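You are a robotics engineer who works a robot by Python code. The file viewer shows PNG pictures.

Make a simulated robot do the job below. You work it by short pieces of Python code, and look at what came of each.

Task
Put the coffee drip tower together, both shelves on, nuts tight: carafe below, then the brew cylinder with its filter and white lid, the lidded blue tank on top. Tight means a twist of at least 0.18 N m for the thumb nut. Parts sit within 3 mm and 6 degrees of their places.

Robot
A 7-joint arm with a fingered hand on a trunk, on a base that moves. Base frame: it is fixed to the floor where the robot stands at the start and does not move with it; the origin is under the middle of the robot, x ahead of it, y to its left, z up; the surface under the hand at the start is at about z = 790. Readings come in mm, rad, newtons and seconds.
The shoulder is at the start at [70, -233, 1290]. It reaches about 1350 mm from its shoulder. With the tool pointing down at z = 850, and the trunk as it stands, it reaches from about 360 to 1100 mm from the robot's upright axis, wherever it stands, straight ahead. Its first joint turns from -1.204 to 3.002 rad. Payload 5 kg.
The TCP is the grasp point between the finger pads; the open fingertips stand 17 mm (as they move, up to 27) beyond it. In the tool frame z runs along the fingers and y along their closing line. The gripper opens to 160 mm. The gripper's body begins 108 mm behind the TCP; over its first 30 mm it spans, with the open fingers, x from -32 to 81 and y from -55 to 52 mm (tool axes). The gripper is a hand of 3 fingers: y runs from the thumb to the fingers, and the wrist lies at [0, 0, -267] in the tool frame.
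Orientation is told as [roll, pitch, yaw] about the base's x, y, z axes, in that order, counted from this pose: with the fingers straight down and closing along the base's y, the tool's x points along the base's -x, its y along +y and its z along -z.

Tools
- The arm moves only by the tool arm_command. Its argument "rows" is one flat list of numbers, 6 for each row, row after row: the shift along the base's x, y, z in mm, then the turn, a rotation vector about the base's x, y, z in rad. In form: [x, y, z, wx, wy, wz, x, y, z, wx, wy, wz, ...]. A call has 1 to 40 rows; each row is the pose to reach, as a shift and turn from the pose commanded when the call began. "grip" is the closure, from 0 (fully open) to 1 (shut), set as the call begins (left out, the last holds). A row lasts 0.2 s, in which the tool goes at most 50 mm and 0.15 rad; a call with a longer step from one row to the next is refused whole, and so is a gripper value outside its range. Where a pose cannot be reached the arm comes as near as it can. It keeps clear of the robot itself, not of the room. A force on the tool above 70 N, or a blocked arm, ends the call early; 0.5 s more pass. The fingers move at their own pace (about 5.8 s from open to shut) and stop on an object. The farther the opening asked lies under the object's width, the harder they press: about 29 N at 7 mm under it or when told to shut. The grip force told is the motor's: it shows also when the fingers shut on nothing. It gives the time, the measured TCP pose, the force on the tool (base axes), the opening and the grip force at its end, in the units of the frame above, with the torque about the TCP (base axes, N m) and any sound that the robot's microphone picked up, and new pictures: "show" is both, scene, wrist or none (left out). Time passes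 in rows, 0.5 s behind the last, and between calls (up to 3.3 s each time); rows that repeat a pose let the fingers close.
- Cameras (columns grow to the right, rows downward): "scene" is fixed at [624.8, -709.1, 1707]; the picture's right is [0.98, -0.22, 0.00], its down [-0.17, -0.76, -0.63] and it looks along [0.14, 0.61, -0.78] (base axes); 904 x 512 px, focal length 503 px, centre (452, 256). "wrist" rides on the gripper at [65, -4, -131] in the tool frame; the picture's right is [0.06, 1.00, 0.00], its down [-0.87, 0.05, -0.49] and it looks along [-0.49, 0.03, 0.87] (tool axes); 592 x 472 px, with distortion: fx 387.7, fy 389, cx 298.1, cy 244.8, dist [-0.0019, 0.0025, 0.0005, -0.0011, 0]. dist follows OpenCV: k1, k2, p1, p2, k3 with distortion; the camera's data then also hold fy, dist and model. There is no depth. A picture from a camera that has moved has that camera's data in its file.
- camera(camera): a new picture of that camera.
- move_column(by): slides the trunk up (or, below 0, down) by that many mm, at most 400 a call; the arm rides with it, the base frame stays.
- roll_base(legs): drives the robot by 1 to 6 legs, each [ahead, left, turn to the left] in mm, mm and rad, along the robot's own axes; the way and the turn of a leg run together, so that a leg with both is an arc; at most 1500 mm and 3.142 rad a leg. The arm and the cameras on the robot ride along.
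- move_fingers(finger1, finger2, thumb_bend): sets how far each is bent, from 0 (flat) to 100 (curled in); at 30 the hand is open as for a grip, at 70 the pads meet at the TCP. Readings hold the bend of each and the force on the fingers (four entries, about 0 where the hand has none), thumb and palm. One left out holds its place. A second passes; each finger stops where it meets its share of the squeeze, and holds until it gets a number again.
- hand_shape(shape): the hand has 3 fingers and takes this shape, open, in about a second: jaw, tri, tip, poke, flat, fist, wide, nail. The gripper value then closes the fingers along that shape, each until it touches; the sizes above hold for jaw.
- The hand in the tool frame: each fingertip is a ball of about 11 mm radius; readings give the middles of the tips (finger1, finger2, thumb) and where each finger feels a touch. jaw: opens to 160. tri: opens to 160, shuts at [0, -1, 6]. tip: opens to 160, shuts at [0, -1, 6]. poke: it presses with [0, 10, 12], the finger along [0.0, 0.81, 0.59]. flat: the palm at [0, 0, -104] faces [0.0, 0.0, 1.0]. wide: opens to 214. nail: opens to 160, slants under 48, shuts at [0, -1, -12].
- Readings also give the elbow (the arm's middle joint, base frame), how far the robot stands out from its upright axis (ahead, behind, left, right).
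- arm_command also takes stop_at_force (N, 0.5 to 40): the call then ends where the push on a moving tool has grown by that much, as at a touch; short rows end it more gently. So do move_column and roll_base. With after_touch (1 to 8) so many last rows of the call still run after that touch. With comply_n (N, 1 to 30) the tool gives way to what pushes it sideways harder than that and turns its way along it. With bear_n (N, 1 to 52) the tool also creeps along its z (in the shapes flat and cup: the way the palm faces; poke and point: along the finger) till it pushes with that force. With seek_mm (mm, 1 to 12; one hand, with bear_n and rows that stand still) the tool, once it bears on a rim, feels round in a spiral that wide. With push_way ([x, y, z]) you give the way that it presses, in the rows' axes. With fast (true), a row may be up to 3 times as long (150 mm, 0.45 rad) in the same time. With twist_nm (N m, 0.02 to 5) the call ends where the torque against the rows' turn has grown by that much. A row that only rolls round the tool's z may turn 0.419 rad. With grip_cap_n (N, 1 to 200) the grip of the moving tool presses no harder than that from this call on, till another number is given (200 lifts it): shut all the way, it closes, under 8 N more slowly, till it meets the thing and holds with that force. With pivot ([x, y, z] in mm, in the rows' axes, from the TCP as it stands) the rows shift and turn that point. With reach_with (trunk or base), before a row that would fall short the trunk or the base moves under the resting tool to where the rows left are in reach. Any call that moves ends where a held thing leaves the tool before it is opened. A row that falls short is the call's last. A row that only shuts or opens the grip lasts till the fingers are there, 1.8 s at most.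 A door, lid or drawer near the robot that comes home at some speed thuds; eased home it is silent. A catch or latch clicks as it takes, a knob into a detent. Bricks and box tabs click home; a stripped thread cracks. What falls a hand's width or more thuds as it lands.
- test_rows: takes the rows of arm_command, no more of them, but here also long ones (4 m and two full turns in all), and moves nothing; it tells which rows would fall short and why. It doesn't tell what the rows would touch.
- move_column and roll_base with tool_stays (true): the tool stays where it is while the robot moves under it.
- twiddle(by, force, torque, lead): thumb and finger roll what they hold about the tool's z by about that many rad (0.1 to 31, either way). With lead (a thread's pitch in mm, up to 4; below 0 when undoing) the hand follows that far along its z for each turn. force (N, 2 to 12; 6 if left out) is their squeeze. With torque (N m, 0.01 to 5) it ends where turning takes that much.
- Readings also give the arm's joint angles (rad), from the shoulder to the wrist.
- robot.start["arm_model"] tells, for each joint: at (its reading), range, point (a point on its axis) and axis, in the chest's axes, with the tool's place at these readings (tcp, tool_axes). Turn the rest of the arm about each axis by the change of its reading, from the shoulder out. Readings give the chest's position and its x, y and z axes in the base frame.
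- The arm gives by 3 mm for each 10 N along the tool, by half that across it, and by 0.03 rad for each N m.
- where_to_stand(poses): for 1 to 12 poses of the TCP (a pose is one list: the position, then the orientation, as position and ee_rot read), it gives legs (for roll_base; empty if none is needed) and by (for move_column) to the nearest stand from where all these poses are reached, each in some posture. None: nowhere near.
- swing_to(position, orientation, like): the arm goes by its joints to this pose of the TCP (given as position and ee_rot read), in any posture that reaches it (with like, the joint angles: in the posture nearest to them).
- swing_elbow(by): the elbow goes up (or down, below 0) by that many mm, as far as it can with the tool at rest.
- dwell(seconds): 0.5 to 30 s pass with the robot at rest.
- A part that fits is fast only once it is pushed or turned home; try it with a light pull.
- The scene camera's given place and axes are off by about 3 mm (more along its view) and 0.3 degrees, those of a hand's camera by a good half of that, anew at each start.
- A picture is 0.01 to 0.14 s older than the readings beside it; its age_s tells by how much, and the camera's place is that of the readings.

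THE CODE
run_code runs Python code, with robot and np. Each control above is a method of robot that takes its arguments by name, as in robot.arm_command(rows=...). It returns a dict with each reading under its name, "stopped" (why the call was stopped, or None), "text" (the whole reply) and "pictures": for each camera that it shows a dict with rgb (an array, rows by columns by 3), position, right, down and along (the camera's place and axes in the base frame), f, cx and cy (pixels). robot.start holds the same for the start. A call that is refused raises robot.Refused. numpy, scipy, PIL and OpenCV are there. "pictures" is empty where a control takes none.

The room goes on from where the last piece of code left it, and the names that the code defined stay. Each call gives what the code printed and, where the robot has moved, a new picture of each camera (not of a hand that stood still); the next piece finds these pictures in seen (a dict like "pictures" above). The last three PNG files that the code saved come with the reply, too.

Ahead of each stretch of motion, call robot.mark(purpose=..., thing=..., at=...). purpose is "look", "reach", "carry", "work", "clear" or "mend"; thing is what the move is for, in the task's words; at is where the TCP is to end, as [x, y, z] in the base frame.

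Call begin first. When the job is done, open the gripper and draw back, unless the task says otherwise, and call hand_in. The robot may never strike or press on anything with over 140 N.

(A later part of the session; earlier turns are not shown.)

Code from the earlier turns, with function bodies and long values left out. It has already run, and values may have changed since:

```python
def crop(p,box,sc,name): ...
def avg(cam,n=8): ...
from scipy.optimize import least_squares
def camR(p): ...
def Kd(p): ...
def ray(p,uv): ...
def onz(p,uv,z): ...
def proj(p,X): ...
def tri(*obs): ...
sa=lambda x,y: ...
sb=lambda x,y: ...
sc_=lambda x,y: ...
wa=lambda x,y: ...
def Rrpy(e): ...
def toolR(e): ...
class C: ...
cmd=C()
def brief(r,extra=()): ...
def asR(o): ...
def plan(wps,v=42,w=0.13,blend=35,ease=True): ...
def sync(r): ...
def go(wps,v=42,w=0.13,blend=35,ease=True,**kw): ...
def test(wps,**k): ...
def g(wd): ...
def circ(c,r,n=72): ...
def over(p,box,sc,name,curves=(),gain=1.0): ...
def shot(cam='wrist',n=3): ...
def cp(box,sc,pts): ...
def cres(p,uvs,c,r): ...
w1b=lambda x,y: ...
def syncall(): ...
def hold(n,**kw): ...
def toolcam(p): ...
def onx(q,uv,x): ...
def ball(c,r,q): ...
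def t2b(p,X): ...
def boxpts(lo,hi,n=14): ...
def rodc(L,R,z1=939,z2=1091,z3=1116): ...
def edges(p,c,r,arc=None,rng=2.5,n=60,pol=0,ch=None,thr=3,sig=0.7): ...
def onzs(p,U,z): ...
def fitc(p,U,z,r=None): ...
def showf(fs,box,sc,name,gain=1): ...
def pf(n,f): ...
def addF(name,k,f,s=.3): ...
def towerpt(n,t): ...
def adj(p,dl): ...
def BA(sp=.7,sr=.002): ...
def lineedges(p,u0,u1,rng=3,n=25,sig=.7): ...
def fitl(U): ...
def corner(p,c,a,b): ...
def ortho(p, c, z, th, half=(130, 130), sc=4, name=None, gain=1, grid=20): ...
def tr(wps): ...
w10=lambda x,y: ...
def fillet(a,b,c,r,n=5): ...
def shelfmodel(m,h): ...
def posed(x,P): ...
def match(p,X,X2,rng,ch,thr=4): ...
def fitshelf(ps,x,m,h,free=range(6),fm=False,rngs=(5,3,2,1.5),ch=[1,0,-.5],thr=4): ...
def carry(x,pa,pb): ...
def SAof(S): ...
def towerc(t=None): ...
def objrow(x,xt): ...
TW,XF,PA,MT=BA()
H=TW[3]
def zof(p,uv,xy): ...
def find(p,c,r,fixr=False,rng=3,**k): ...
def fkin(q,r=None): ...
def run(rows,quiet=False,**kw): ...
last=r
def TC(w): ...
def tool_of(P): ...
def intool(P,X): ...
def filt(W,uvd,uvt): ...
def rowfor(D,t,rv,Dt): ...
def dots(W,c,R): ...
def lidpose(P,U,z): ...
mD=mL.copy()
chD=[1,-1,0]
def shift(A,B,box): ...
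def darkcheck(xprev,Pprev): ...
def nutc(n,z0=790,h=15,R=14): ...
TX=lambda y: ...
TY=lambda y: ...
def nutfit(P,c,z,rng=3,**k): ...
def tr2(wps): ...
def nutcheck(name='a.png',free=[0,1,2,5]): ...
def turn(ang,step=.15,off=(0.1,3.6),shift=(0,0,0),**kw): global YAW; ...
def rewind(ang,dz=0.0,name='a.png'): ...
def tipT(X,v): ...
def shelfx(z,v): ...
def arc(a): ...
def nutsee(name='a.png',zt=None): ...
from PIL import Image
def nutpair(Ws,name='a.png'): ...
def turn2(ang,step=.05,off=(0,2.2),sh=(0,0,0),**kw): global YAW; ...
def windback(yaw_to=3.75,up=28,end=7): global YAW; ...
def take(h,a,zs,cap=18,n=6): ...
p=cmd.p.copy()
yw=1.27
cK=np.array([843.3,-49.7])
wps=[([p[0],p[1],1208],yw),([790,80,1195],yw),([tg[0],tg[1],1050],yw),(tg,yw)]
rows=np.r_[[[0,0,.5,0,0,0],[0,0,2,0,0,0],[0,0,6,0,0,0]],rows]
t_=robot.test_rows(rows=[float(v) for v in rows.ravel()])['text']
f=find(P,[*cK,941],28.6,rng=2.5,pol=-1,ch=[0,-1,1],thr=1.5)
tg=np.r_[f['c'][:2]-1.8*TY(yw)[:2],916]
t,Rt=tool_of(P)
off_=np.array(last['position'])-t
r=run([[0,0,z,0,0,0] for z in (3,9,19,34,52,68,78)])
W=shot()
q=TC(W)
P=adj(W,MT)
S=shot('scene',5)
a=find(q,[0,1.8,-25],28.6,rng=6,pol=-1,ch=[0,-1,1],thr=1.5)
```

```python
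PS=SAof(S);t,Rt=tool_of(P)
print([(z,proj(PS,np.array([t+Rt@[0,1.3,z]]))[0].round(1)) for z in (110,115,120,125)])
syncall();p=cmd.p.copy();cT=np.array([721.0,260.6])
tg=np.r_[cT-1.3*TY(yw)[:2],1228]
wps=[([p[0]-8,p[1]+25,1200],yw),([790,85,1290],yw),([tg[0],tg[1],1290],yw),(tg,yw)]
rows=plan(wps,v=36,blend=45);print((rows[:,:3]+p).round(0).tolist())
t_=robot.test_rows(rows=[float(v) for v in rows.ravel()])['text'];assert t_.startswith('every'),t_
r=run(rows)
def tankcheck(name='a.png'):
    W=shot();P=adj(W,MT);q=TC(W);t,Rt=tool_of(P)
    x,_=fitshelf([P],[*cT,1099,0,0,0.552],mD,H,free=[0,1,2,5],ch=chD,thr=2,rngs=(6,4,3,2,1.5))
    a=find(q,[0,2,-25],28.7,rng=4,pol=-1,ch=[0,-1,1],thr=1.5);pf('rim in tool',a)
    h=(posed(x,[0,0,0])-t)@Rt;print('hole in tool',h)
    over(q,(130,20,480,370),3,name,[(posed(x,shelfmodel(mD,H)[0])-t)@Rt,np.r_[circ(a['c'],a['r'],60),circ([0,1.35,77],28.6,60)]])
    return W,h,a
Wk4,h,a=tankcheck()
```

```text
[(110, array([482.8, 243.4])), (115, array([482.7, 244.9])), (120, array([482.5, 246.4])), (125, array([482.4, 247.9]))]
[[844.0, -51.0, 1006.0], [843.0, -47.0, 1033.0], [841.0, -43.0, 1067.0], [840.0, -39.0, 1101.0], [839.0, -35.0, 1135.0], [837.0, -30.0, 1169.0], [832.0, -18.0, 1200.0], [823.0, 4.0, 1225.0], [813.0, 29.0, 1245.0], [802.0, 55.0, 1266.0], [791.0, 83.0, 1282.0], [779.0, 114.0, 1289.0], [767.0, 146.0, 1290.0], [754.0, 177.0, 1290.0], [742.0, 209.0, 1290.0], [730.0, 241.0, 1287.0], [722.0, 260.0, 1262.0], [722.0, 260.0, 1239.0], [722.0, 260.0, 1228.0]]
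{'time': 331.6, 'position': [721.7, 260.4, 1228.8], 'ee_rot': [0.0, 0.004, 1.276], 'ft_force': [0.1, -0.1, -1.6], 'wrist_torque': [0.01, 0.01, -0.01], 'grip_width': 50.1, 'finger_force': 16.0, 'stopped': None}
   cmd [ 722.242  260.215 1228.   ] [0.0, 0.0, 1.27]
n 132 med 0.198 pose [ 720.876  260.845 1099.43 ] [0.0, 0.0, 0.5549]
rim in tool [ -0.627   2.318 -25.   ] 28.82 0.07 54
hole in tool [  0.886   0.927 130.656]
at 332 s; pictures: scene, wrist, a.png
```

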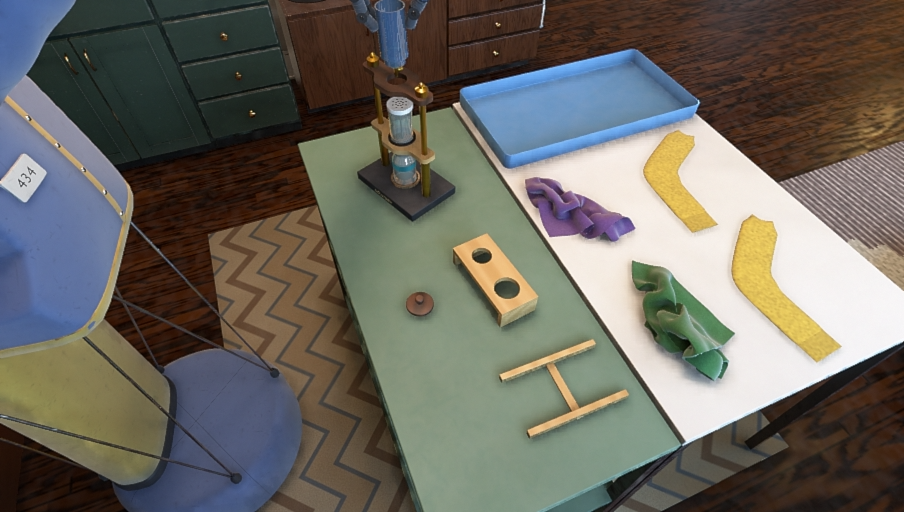

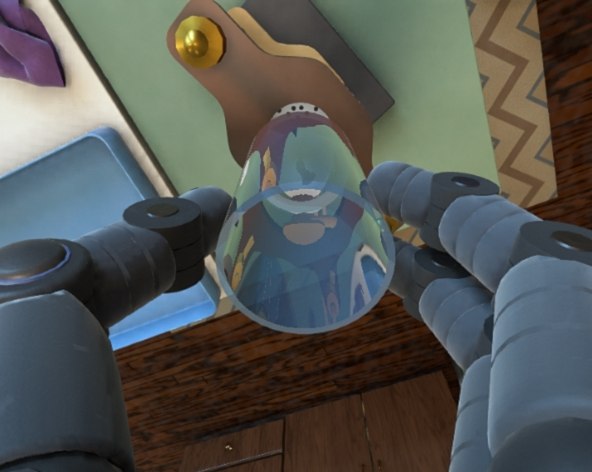

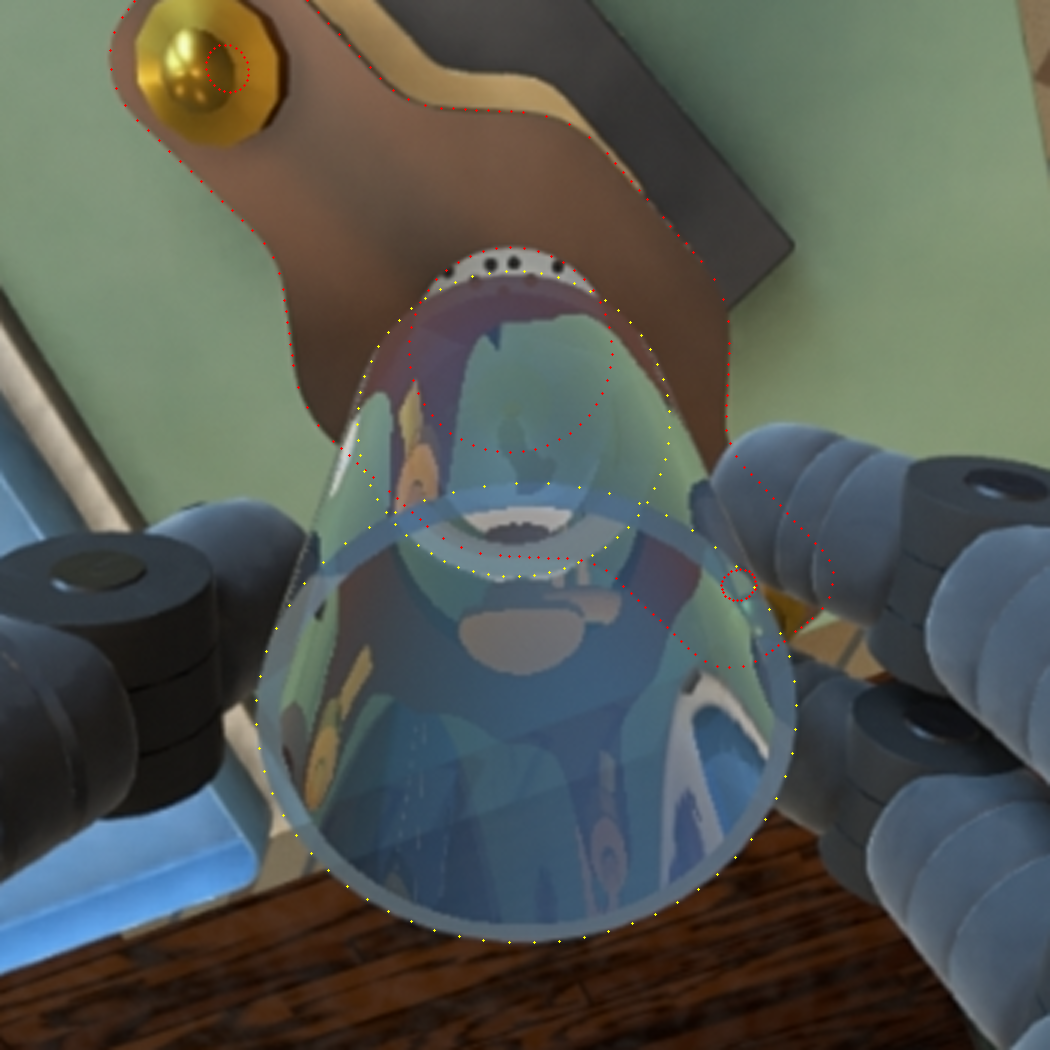

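```python
syncall();Rt=toolR(last['ee_rot']);d=Rt@[0.9,-0.4,53.7];print(d)
zs=[5,10,15,20,25,30,35,39,43,46,48.5,50.5,52,53.3,54.5,55.7]
r=run([[d[0]*min(1,z/15),d[1]*min(1,z/15),-z,0,0,0] for z in zs],stop_at_force=4)
Wk5,h,a=tankcheck()
```

```text
[  0.059  -1.183 -53.696]
{'time': 335.7, 'position': [723.3, 259.2, 1175.3], 'ee_rot': [0.0, 0.004, 1.276], 'ft_force': [0.4, 0.0, -1.2], 'wrist_torque': [0.06, 0.02, -0.02], 'grip_width': 49.7, 'finger_force': 16.1, 'stopped': "stopped in row 16: the force on the tool changed by as much as was asked; the commanded pose now lies on the row's line, as far along as the tool got"}
   cmd [ 723.3  259.2 1175.3] [-0.0, 0.004, 1.276]
n 101 med 0.247 pose [ 720.146  260.434 1096.766] [0.0, 0.0, 0.554]
rim in tool [ -0.387   1.375 -25.   ] 28.81 0.07 56
hole in tool [-1.521  2.267 76.804]
at 336 s; pictures: scene, wrist, a.png
```

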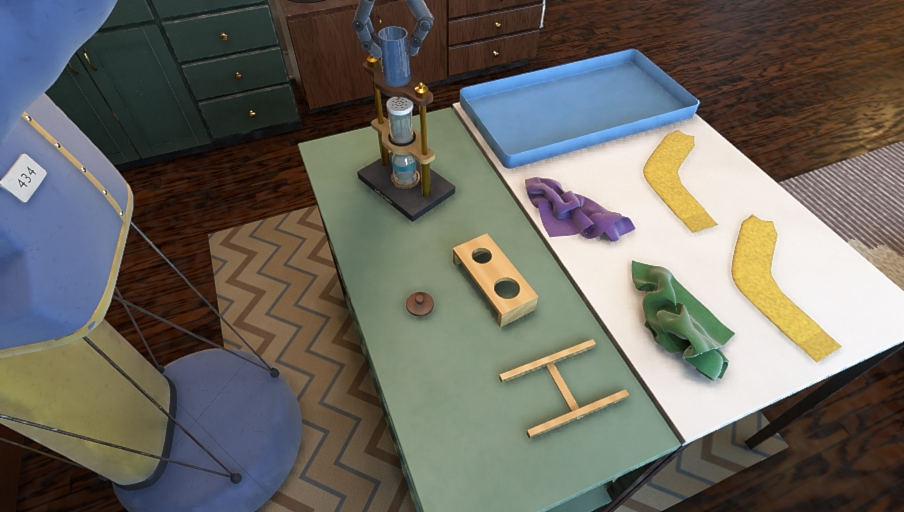

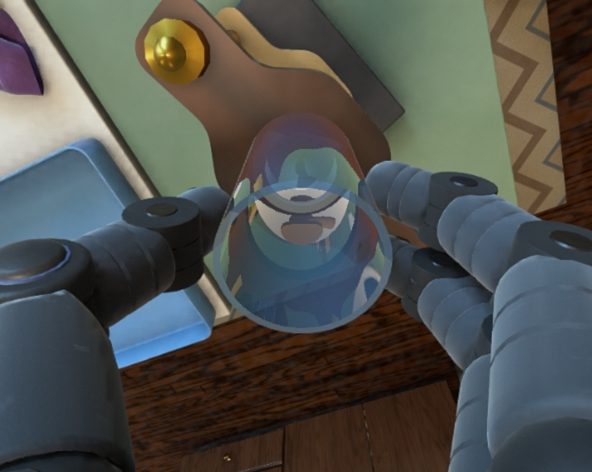

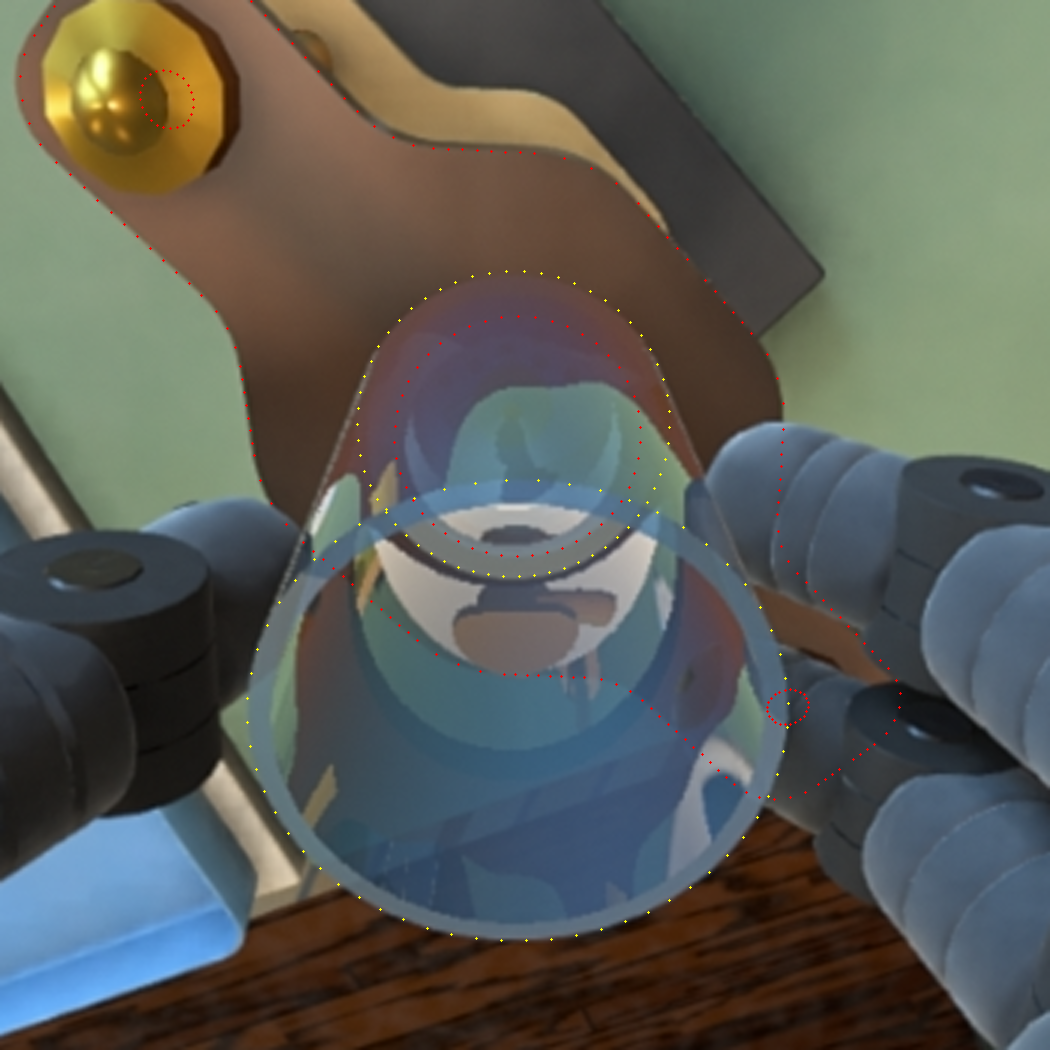

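```python
cL=np.array([690,-113.]);tiles=[]
for k,v in list(globals().items()):
    if isinstance(v,dict) and 'rgb' in v and k.startswith('W') and 'tcp' in v:
        try:
            Pp=adj(v,MT);c3=np.r_[cL,805];dd=(c3-Pp['position'])
            if dd@Pp['along']<50: continue
            u=proj(Pp,np.array([c3]))[0];dist=np.linalg.norm(dd)
            if 25<u[0]<567 and 25<u[1]<447: tiles.append((dist,k,u,np.degrees(np.arcsin(-dd[2]/dist))))
        except Exception as e: pass
tiles.sort(key=lambda t:t[0]);print([(round(t[0]),t[1],round(t[3])) for t in tiles])
im=Image.new('RGB',(1500,900))
for i,(dist,k,u,el) in enumerate(tiles[:14]):
    s=int(60*388/dist)+4
    im.paste(Image.fromarray(globals()[k]['rgb']).crop((int(u[0])-s,int(u[1])-s,int(u[0])+s,int(u[1])+s)).resize((300,300),Image.BICUBIC),(300*(i%5),300*(i//5)))
S=shot('scene',6)
im.paste(Image.fromarray(S['rgb']).crop((400,283,440,323)).resize((300,300),Image.BICUBIC),(1200,600));im.save('a.png')
```

```text
[(205, 'W5', 53), (205, 'W4', 54), (221, 'W36', 37), (222, 'W35', 37), (239, 'W3', 44), (239, 'W2', 44), (252, 'W34', 46), (312, 'W19', 46), (313, 'W20', 46), (324, 'W1', 58), (380, 'W18', 55), (442, 'W11', 35), (486, 'W40', 30), (578, 'Wn2', 51), (578, 'W58', 51), (580, 'Wn1', 50), (581, 'Wn3', 50), (581, 'W56', 51), (589, 'W59', 49), (589, 'W57', 50), (593, 'W54', 50), (595, 'W53', 50), (601, 'W52', 51), (602, 'W63', 52), (608, 'W62', 46), (661, 'Wm6', 43), (661, 'Wm5', 43), (664, 'Wm7', 42), (672, 'Wm8', 41), (675, 'Wm4', 42)]
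at 336 s; pictures: a.png
```

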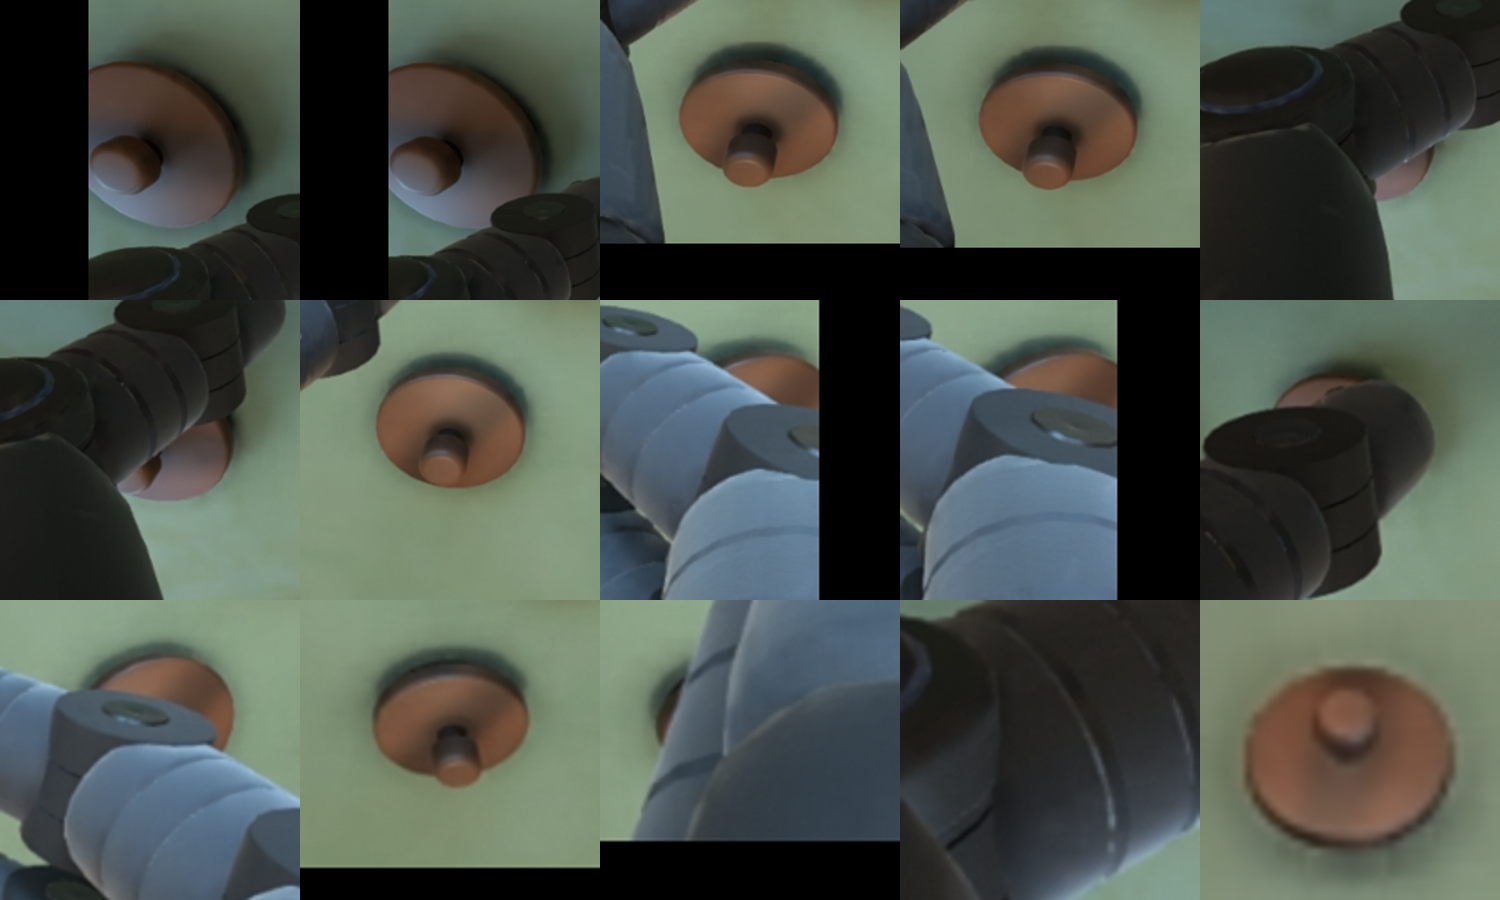

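```python
V={k:adj(globals()[k],MT) for k in('W36','W34','W5','W11')}
im=Image.new('RGB',(1500,1500));BX={}
for i,(k,Pp) in enumerate(V.items()):
    c3=np.r_[cL,808];u=proj(Pp,np.array([c3]))[0];dist=(c3-Pp['position'])@Pp['along'];s=int(36*388/dist)
    BX[k]=(int(u[0])-s,int(u[1])-s,int(u[0])+s,int(u[1])+s)
    im.paste(Image.fromarray(np.clip(255*(Pp['f32']/255)**.7,0,255).astype('uint8') if 'f32' in Pp else Pp['rgb']).crop(BX[k]).resize((750,750),Image.BICUBIC),(750*(i%2),750*(i//2)))
im.save('a.png');print(BX)
```

```text
{'W36': (126, 338, 268, 480), 'W34': (165, 283, 281, 399), 'W5': (-39, 82, 127, 248), 'W11': (328, 395, 398, 465)}
at 336 s; pictures: a.png
```

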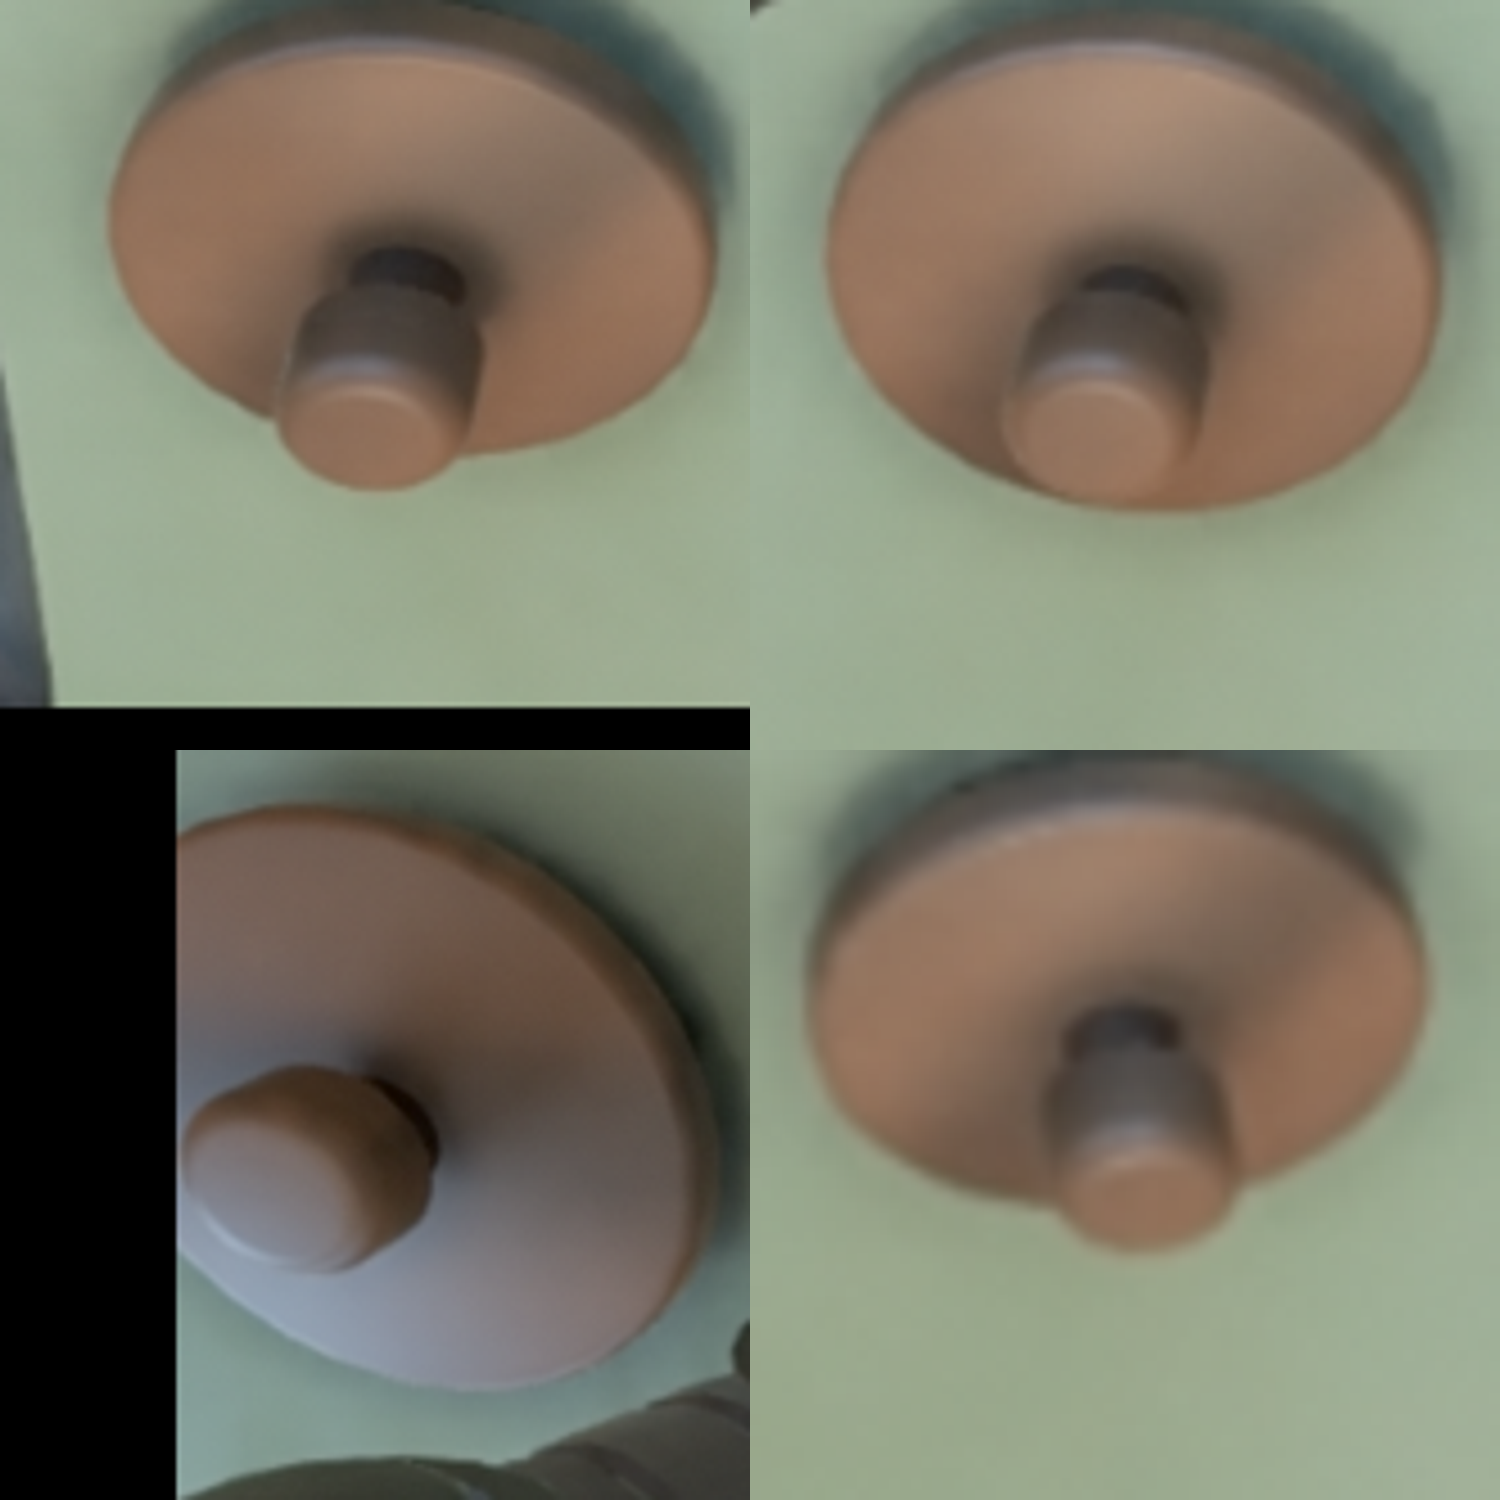

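```python
def px(k,x,y):
    b=BX[k];s=(b[2]-b[0])/750;return [b[0]+(x%750)*s,b[1]+(y%750)*s]
PS=SAof(S)
print('knob top',tri((V['W36'],px('W36',373,437)),(V['W34'],px('W34',1094,440)),(V['W5'],px('W5',268,1185)),(V['W11'],px('W11',1148,1199)),(PS,[400+147/7.5,283+112/7.5])))
pts={'W36':[(108,215),(130,305),(200,380),(260,412),(480,455),(580,432),(660,385),(708,300)],
'W34':[(826,260),(850,355),(920,440),(1000,483),(1170,511),(1290,485),(1380,425),(1432,340)],
'W5':[(190,1255),(260,1320),(350,1367),(470,1390),(560,1377)],
'W11':[(815,1060),(860,1135),(950,1185),(1030,1205),(1270,1182),(1360,1120),(1415,1050)]}
def res(x): return np.concatenate([np.linalg.norm(onzs(V[k],np.array([px(k,*u) for u in U]),x[2])[:,:2]-x[:2],axis=1)-x[3] for k,U in pts.items()])
s=least_squares(res,[690,-113,801,29]);print(s.x,np.abs(s.fun).max())
cL=s.x[:2];zD=s.x[2]
for k,(a_,b_) in {'W36':((285,375),(483,375)),'W34':((1010,380),(1208,385))}.items():
    A_,B_=onz(V[k],px(k,*a_),817),onz(V[k],px(k,*b_),817);print(k,np.linalg.norm(A_-B_),(A_+B_)/2)
over(V['W36'],(130,320,270,450),8,'a.png',[circ([*cL,zD],s.x[3],60),circ([*cL,zD-5.5],s.x[3]+.6,60),circ([*cL,zD+9],9,40),circ([*cL,zD+20],9,40),circ([*cL,zD+22.5],7,40),circ([*cL,zD],5.5,30)],gain=1.4)
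```

```text
knob top (array([ 691.006, -117.307,  818.587]), [1.72, 1.68, 0.42, 0.68, 0.74])
[ 691.175 -117.409  798.914   29.935] 2.656921267926233
W36 17.630765277980846 [ 690.832 -125.487  817.   ]
W34 17.812312422653058 [ 692.525 -121.098  817.   ]
at 336 s; pictures: a.png
```

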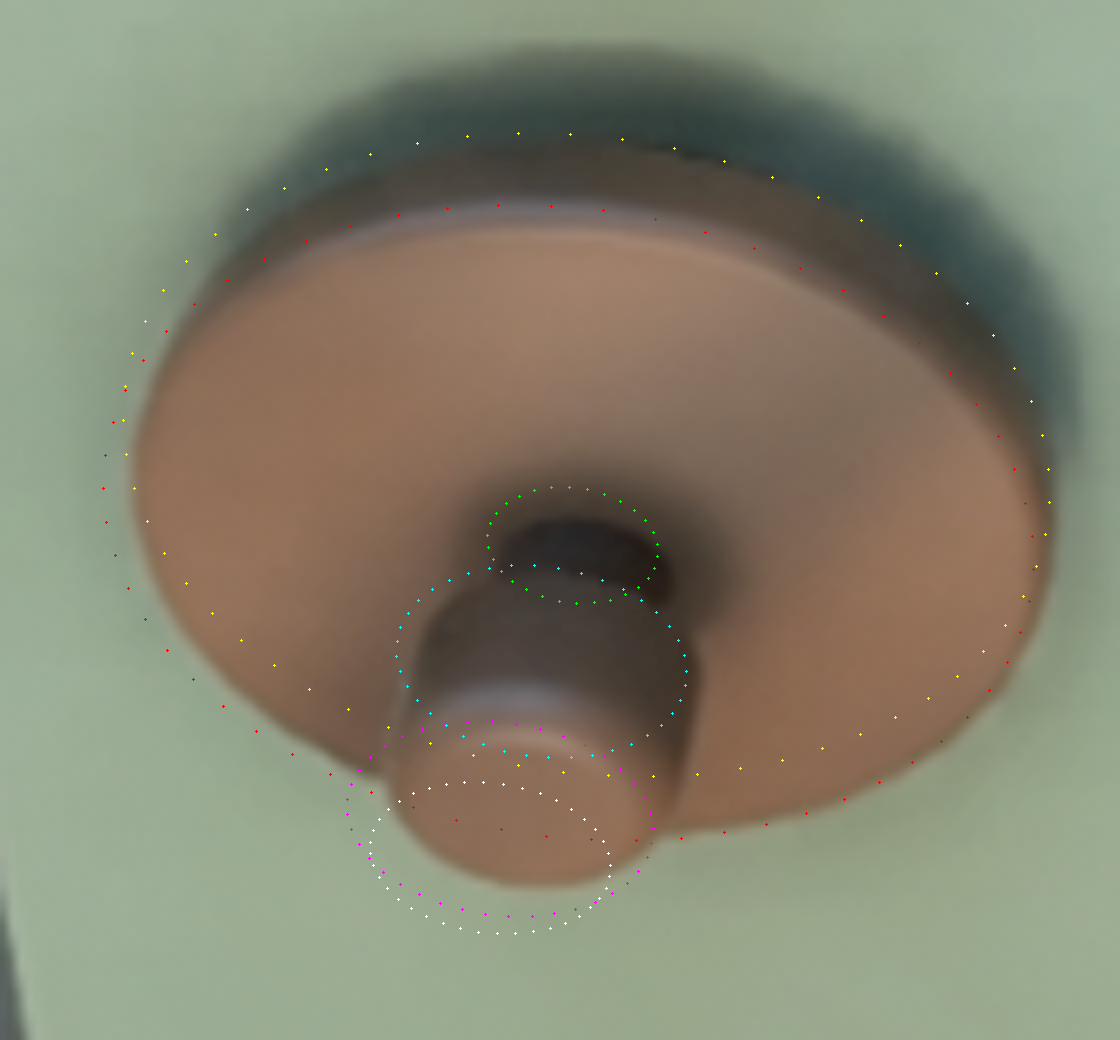

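```python
syncall();p=cmd.p.copy()
robot.mark(purpose='clear',thing='blue tank',at=[float(p[0]),float(p[1]),1250.])
r=run([[0,0,z,0,0,0] for z in (-0.3,-0.3,0,3,12,30,52,68,75)],grip=g(70))
W=shot();P=adj(W,MT);q=TC(W);t,Rt=tool_of(P);Wk6=W;Pk6=P;S=shot('scene',5);Sk6=S
x,_=fitshelf([P],[*cT,1099,0,0,0.552],mD,H,free=[0,1,2,5],ch=chD,thr=2,rngs=(6,4,3,2,1.5))
f=find(P,[x[0],x[1],x[2]+101.7],28.7,rng=4,pol=-1,ch=[0,-1,1],thr=1.5);pf('rim',f);print('rim-hole',f['c']-x[:3]);xS6=x;fR6=f
over(P,(130,0,480,300),3,'a.png',[posed(x,shelfmodel(mD,H)[0]),np.r_[circ(f['c'],f['r'],60),circ(x[:3],28.6,60)]])
```

```text
{'time': 338.7, 'position': [722.4, 259.6, 1249.5], 'ee_rot': [0.0, 0.002, 1.276], 'ft_force': [0.0, 0.4, 0.1], 'wrist_torque': [-0.03, 0.0, 0.01], 'grip_width': 69.9, 'finger_force': 0.1, 'stopped': None}
   cmd [ 723.3  259.2 1250.3] [-0.0, 0.004, 1.276]
n 141 med 0.192 pose [ 720.616  259.913 1098.577] [0.0, 0.0, 0.554]
rim [ 721.602  259.761 1200.277] 28.81 0.04 58
rim-hole [  0.985  -0.151 101.7  ]
at 339 s; pictures: scene, wrist, a.png
```

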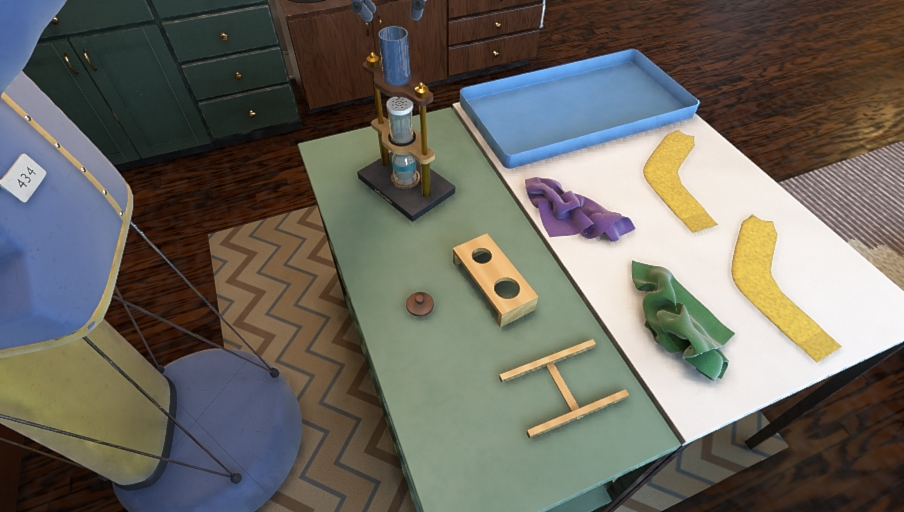

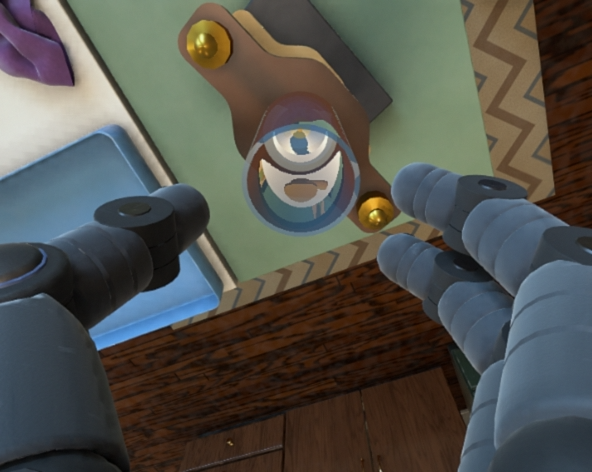

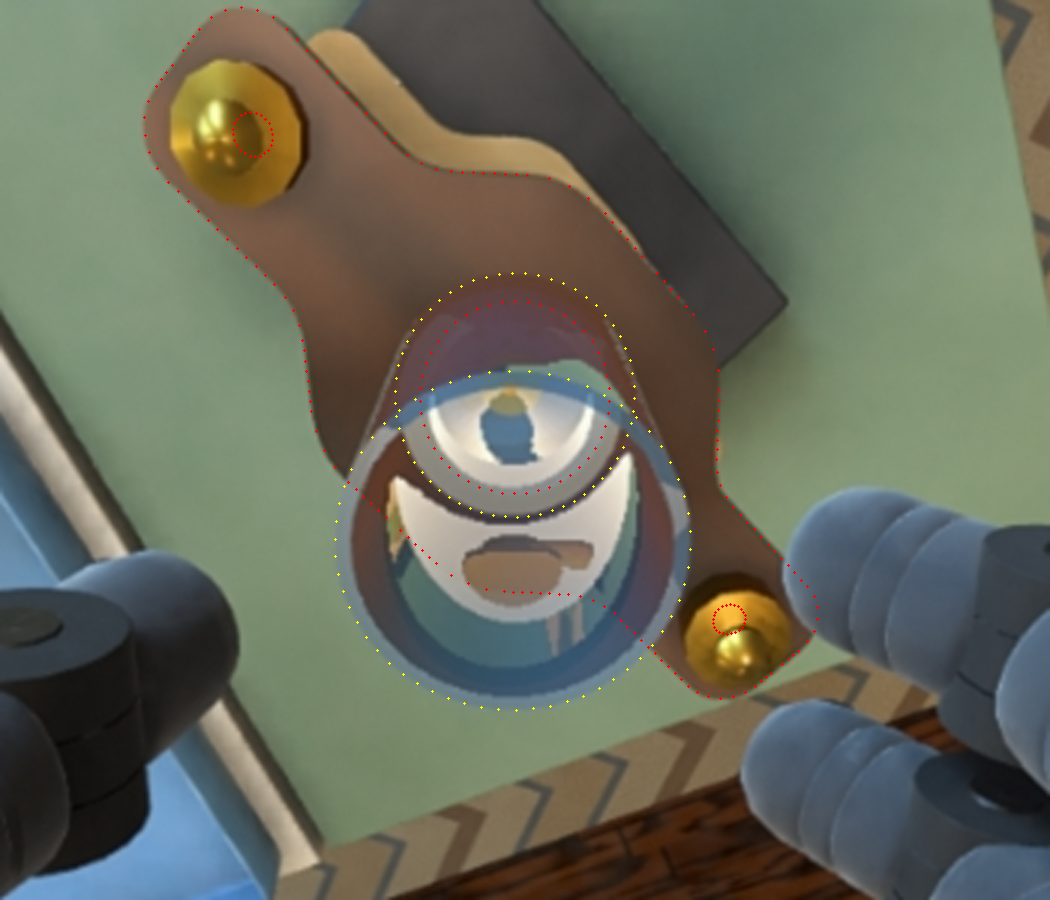

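```python
syncall();p=cmd.p.copy()
tg=np.r_[cL-3.9*TY(yw)[:2],858]
robot.mark(purpose='reach',thing='tank lid',at=[float(tg[0]),float(tg[1]),820.])
wps=[([712,110,1245],yw),([tg[0],tg[1],930],yw),(tg,yw)]
rows=plan(wps,v=40,blend=45)
t_=robot.test_rows(rows=[float(v) for v in rows.ravel()])['text'];assert t_.startswith('every'),t_
r=run(rows,grip=g(30),grip_cap_n=7)
W=shot();P=adj(W,MT);Wl1=W;Pl1=P
f=find(P,[*cL,799.5],29.6,rng=6,pol=-1,ch=[1,-1,0],thr=1.5,arc=None) if False else find(P,[*cL,799.5],29.6,rng=6,pol=-1,ch=[1,-1,0],thr=1.5)
pf('disc',f);print(intool(P,f['c']));c=f['c']
over(P,(220,90,390,260),6,'a.png',[circ(c,f['r'],60),circ(c+[0,0,17],9,40),circ(c+[0,0,19.5],7,40)],gain=1.4)
```

```text
{'time': 343.0, 'position': [695.0, -118.0, 858.1], 'ee_rot': [-0.003, -0.005, 1.266], 'ft_force': [0.3, 0.4, -0.2], 'wrist_torque': [-0.01, 0.0, 0.01], 'grip_width': 31.0, 'finger_force': 0.1, 'stopped': None}
   cmd [ 694.9   -118.564  858.   ] [0.0, 0.0, 1.27]
disc [ 690.856 -118.051  799.5  ] 29.8 0.12 51
[ 1.918  4.348 58.249]
at 343 s; pictures: scene, wrist, a.png
```

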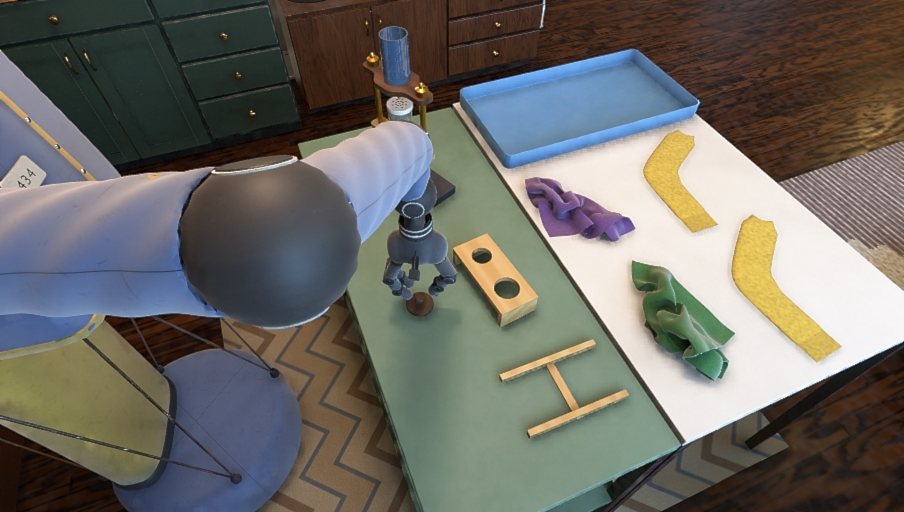

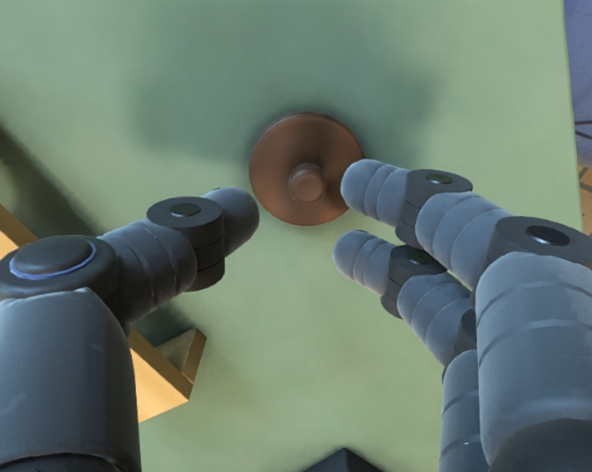

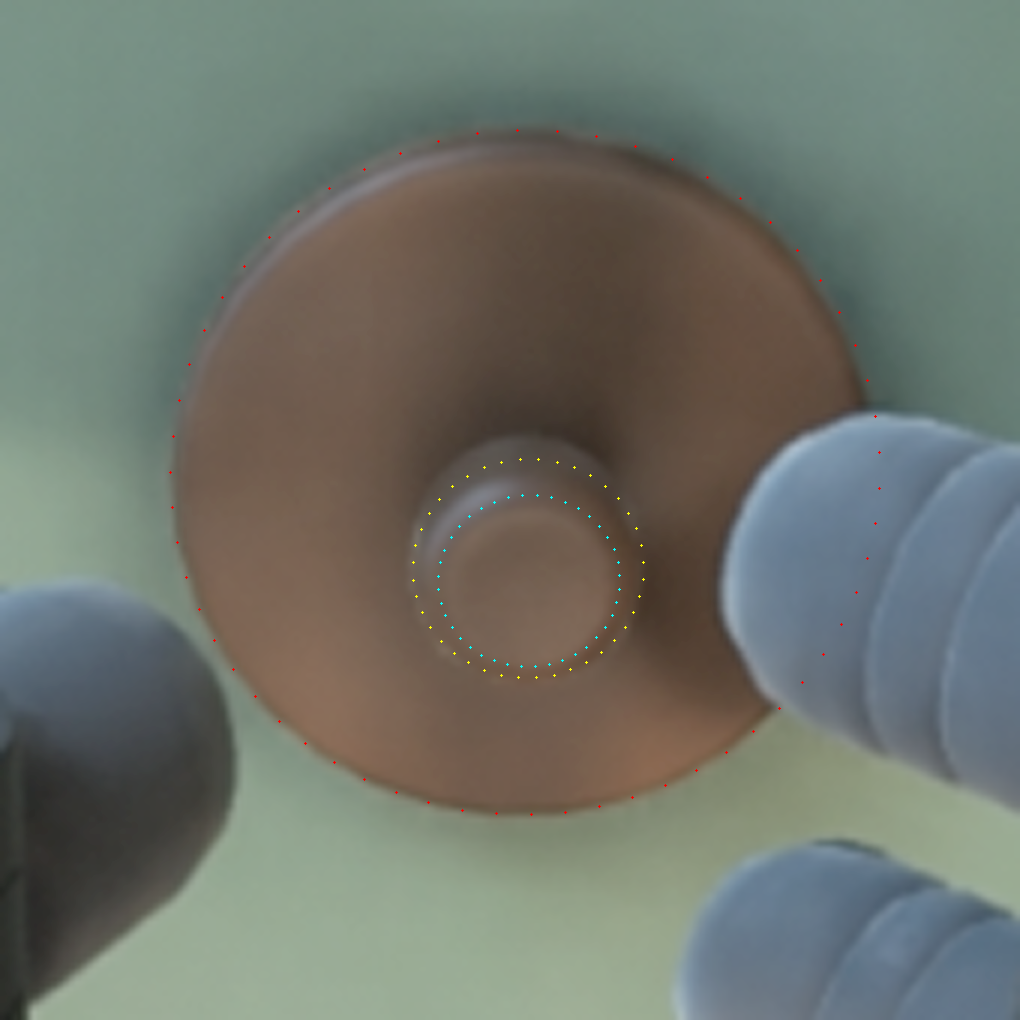

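```python
syncall();Rt=toolR(last['ee_rot']);d=Rt@[1.2,0.5,36.0];print(d)
e=np.array(last['ee_rot']);dR=(Rrpy([0,0,e[2]])*Rrpy(e).inv()).as_rotvec()
zs=[5,10,15,20,25,29,32,34.5,36]
r=run([[d[0]*min(1,z/10),d[1]*min(1,z/10),-z,*dR] for z in zs],stop_at_force=2.5)
def lidcheck(z0=22.2,name='a.png'):
    W=shot();q=TC(W)
    f=find(q,[0.6,3.9,z0],29.8,rng=6,pol=-1,ch=[1,-1,0],thr=1.5)
    o=q['position'];c=o+(f['c']-o)*29.8/f['r'];pf('disc',f);print('by size',c,'-> axis x',round(c[0]-0.7,2))
    over(q,(200,95,410,305),5,name,[circ(f['c'],f['r'],60),circ(c+[-.7,0,-17],9,40),circ(c+[-.7,0,-19.5],7,40)],gain=1.4)
    return W,c
Wl2,c=lidcheck();print(r.get('touch'))
```

```text
[ -0.68   -0.855 -36.007]
{'time': 345.2, 'position': [695.3, -119.2, 822.9], 'ee_rot': [0.004, 0.004, 1.266], 'ft_force': [0.9, 0.1, -0.3], 'wrist_torque': [0.03, 0.03, -0.03], 'grip_width': 31.0, 'finger_force': 0.1, 'stopped': None}
   cmd [ 694.32  -118.855  822.1  ] [0.0, 0.0, 1.266]
disc [ 0.165  4.623 22.2  ] 29.98 0.17 36
by size [ 0.563  4.571 21.287] -> axis x -0.14
None
at 345 s; pictures: scene, wrist, a.png
```

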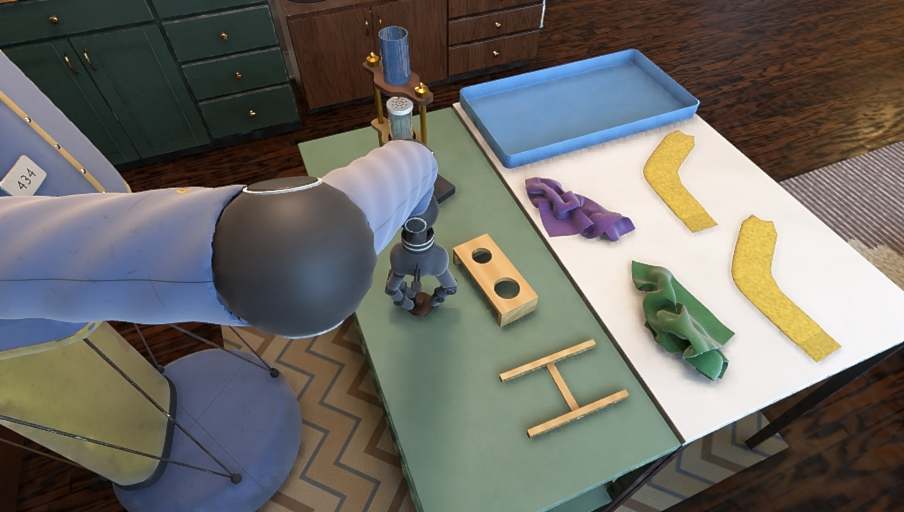

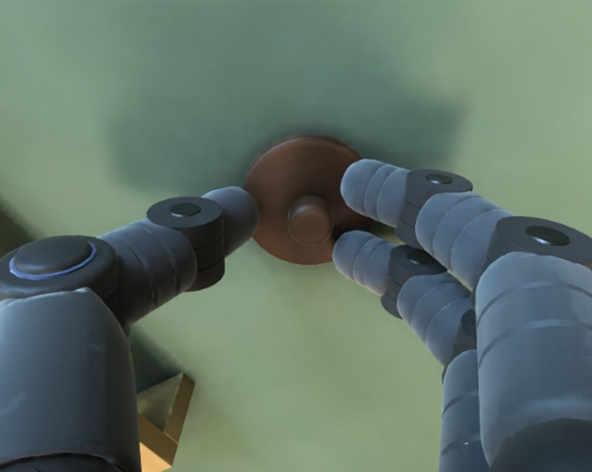

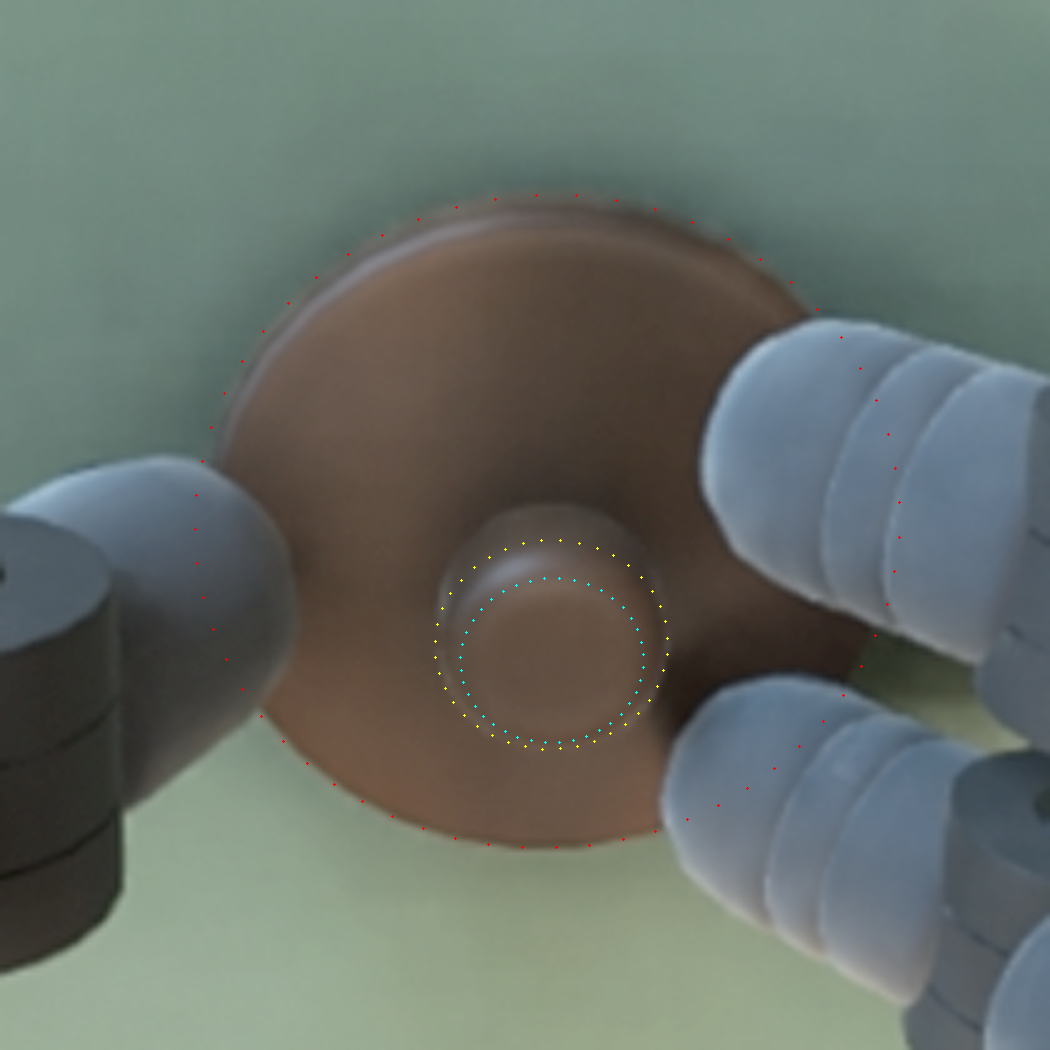

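```python
r=hold(1,grip=1.0,grip_cap_n=7);print(r['fingertips'],r.get('touch'),r['finger forces'])
Wl3,c=lidcheck()
```

```text
{'time': 347.3, 'position': [695.2, -119.3, 822.7], 'ee_rot': [0.004, 0.004, 1.266], 'ft_force': [0.1, 0.4, 0.1], 'wrist_torque': [-0.04, 0.0, -0.03], 'grip_width': 10.2, 'finger_force': 3.5, 'stopped': None}
   cmd [ 694.32  -118.855  822.1  ] [0.0, 0.0, 1.266]
  !! mean force: [-0.25, 0.03, 0.38]
[[14.6, 8.6, 6.4], [-15.6, 14.6, 6.8], [-0.3, -17.7, 3.4]] [[5.7, 5.0, 5.9], [-8.1, 8.0, 6.4], [-2.1, -9.2, 5.8]] [0.4, 0.9, 0.0, 0.1, 1.1, 0.0]
disc [-1.572  1.586 22.2  ] 30.12 0.12 30
by size [-0.847  1.527 20.581] -> axis x -1.55
at 347 s; pictures: scene, wrist, a.png
```

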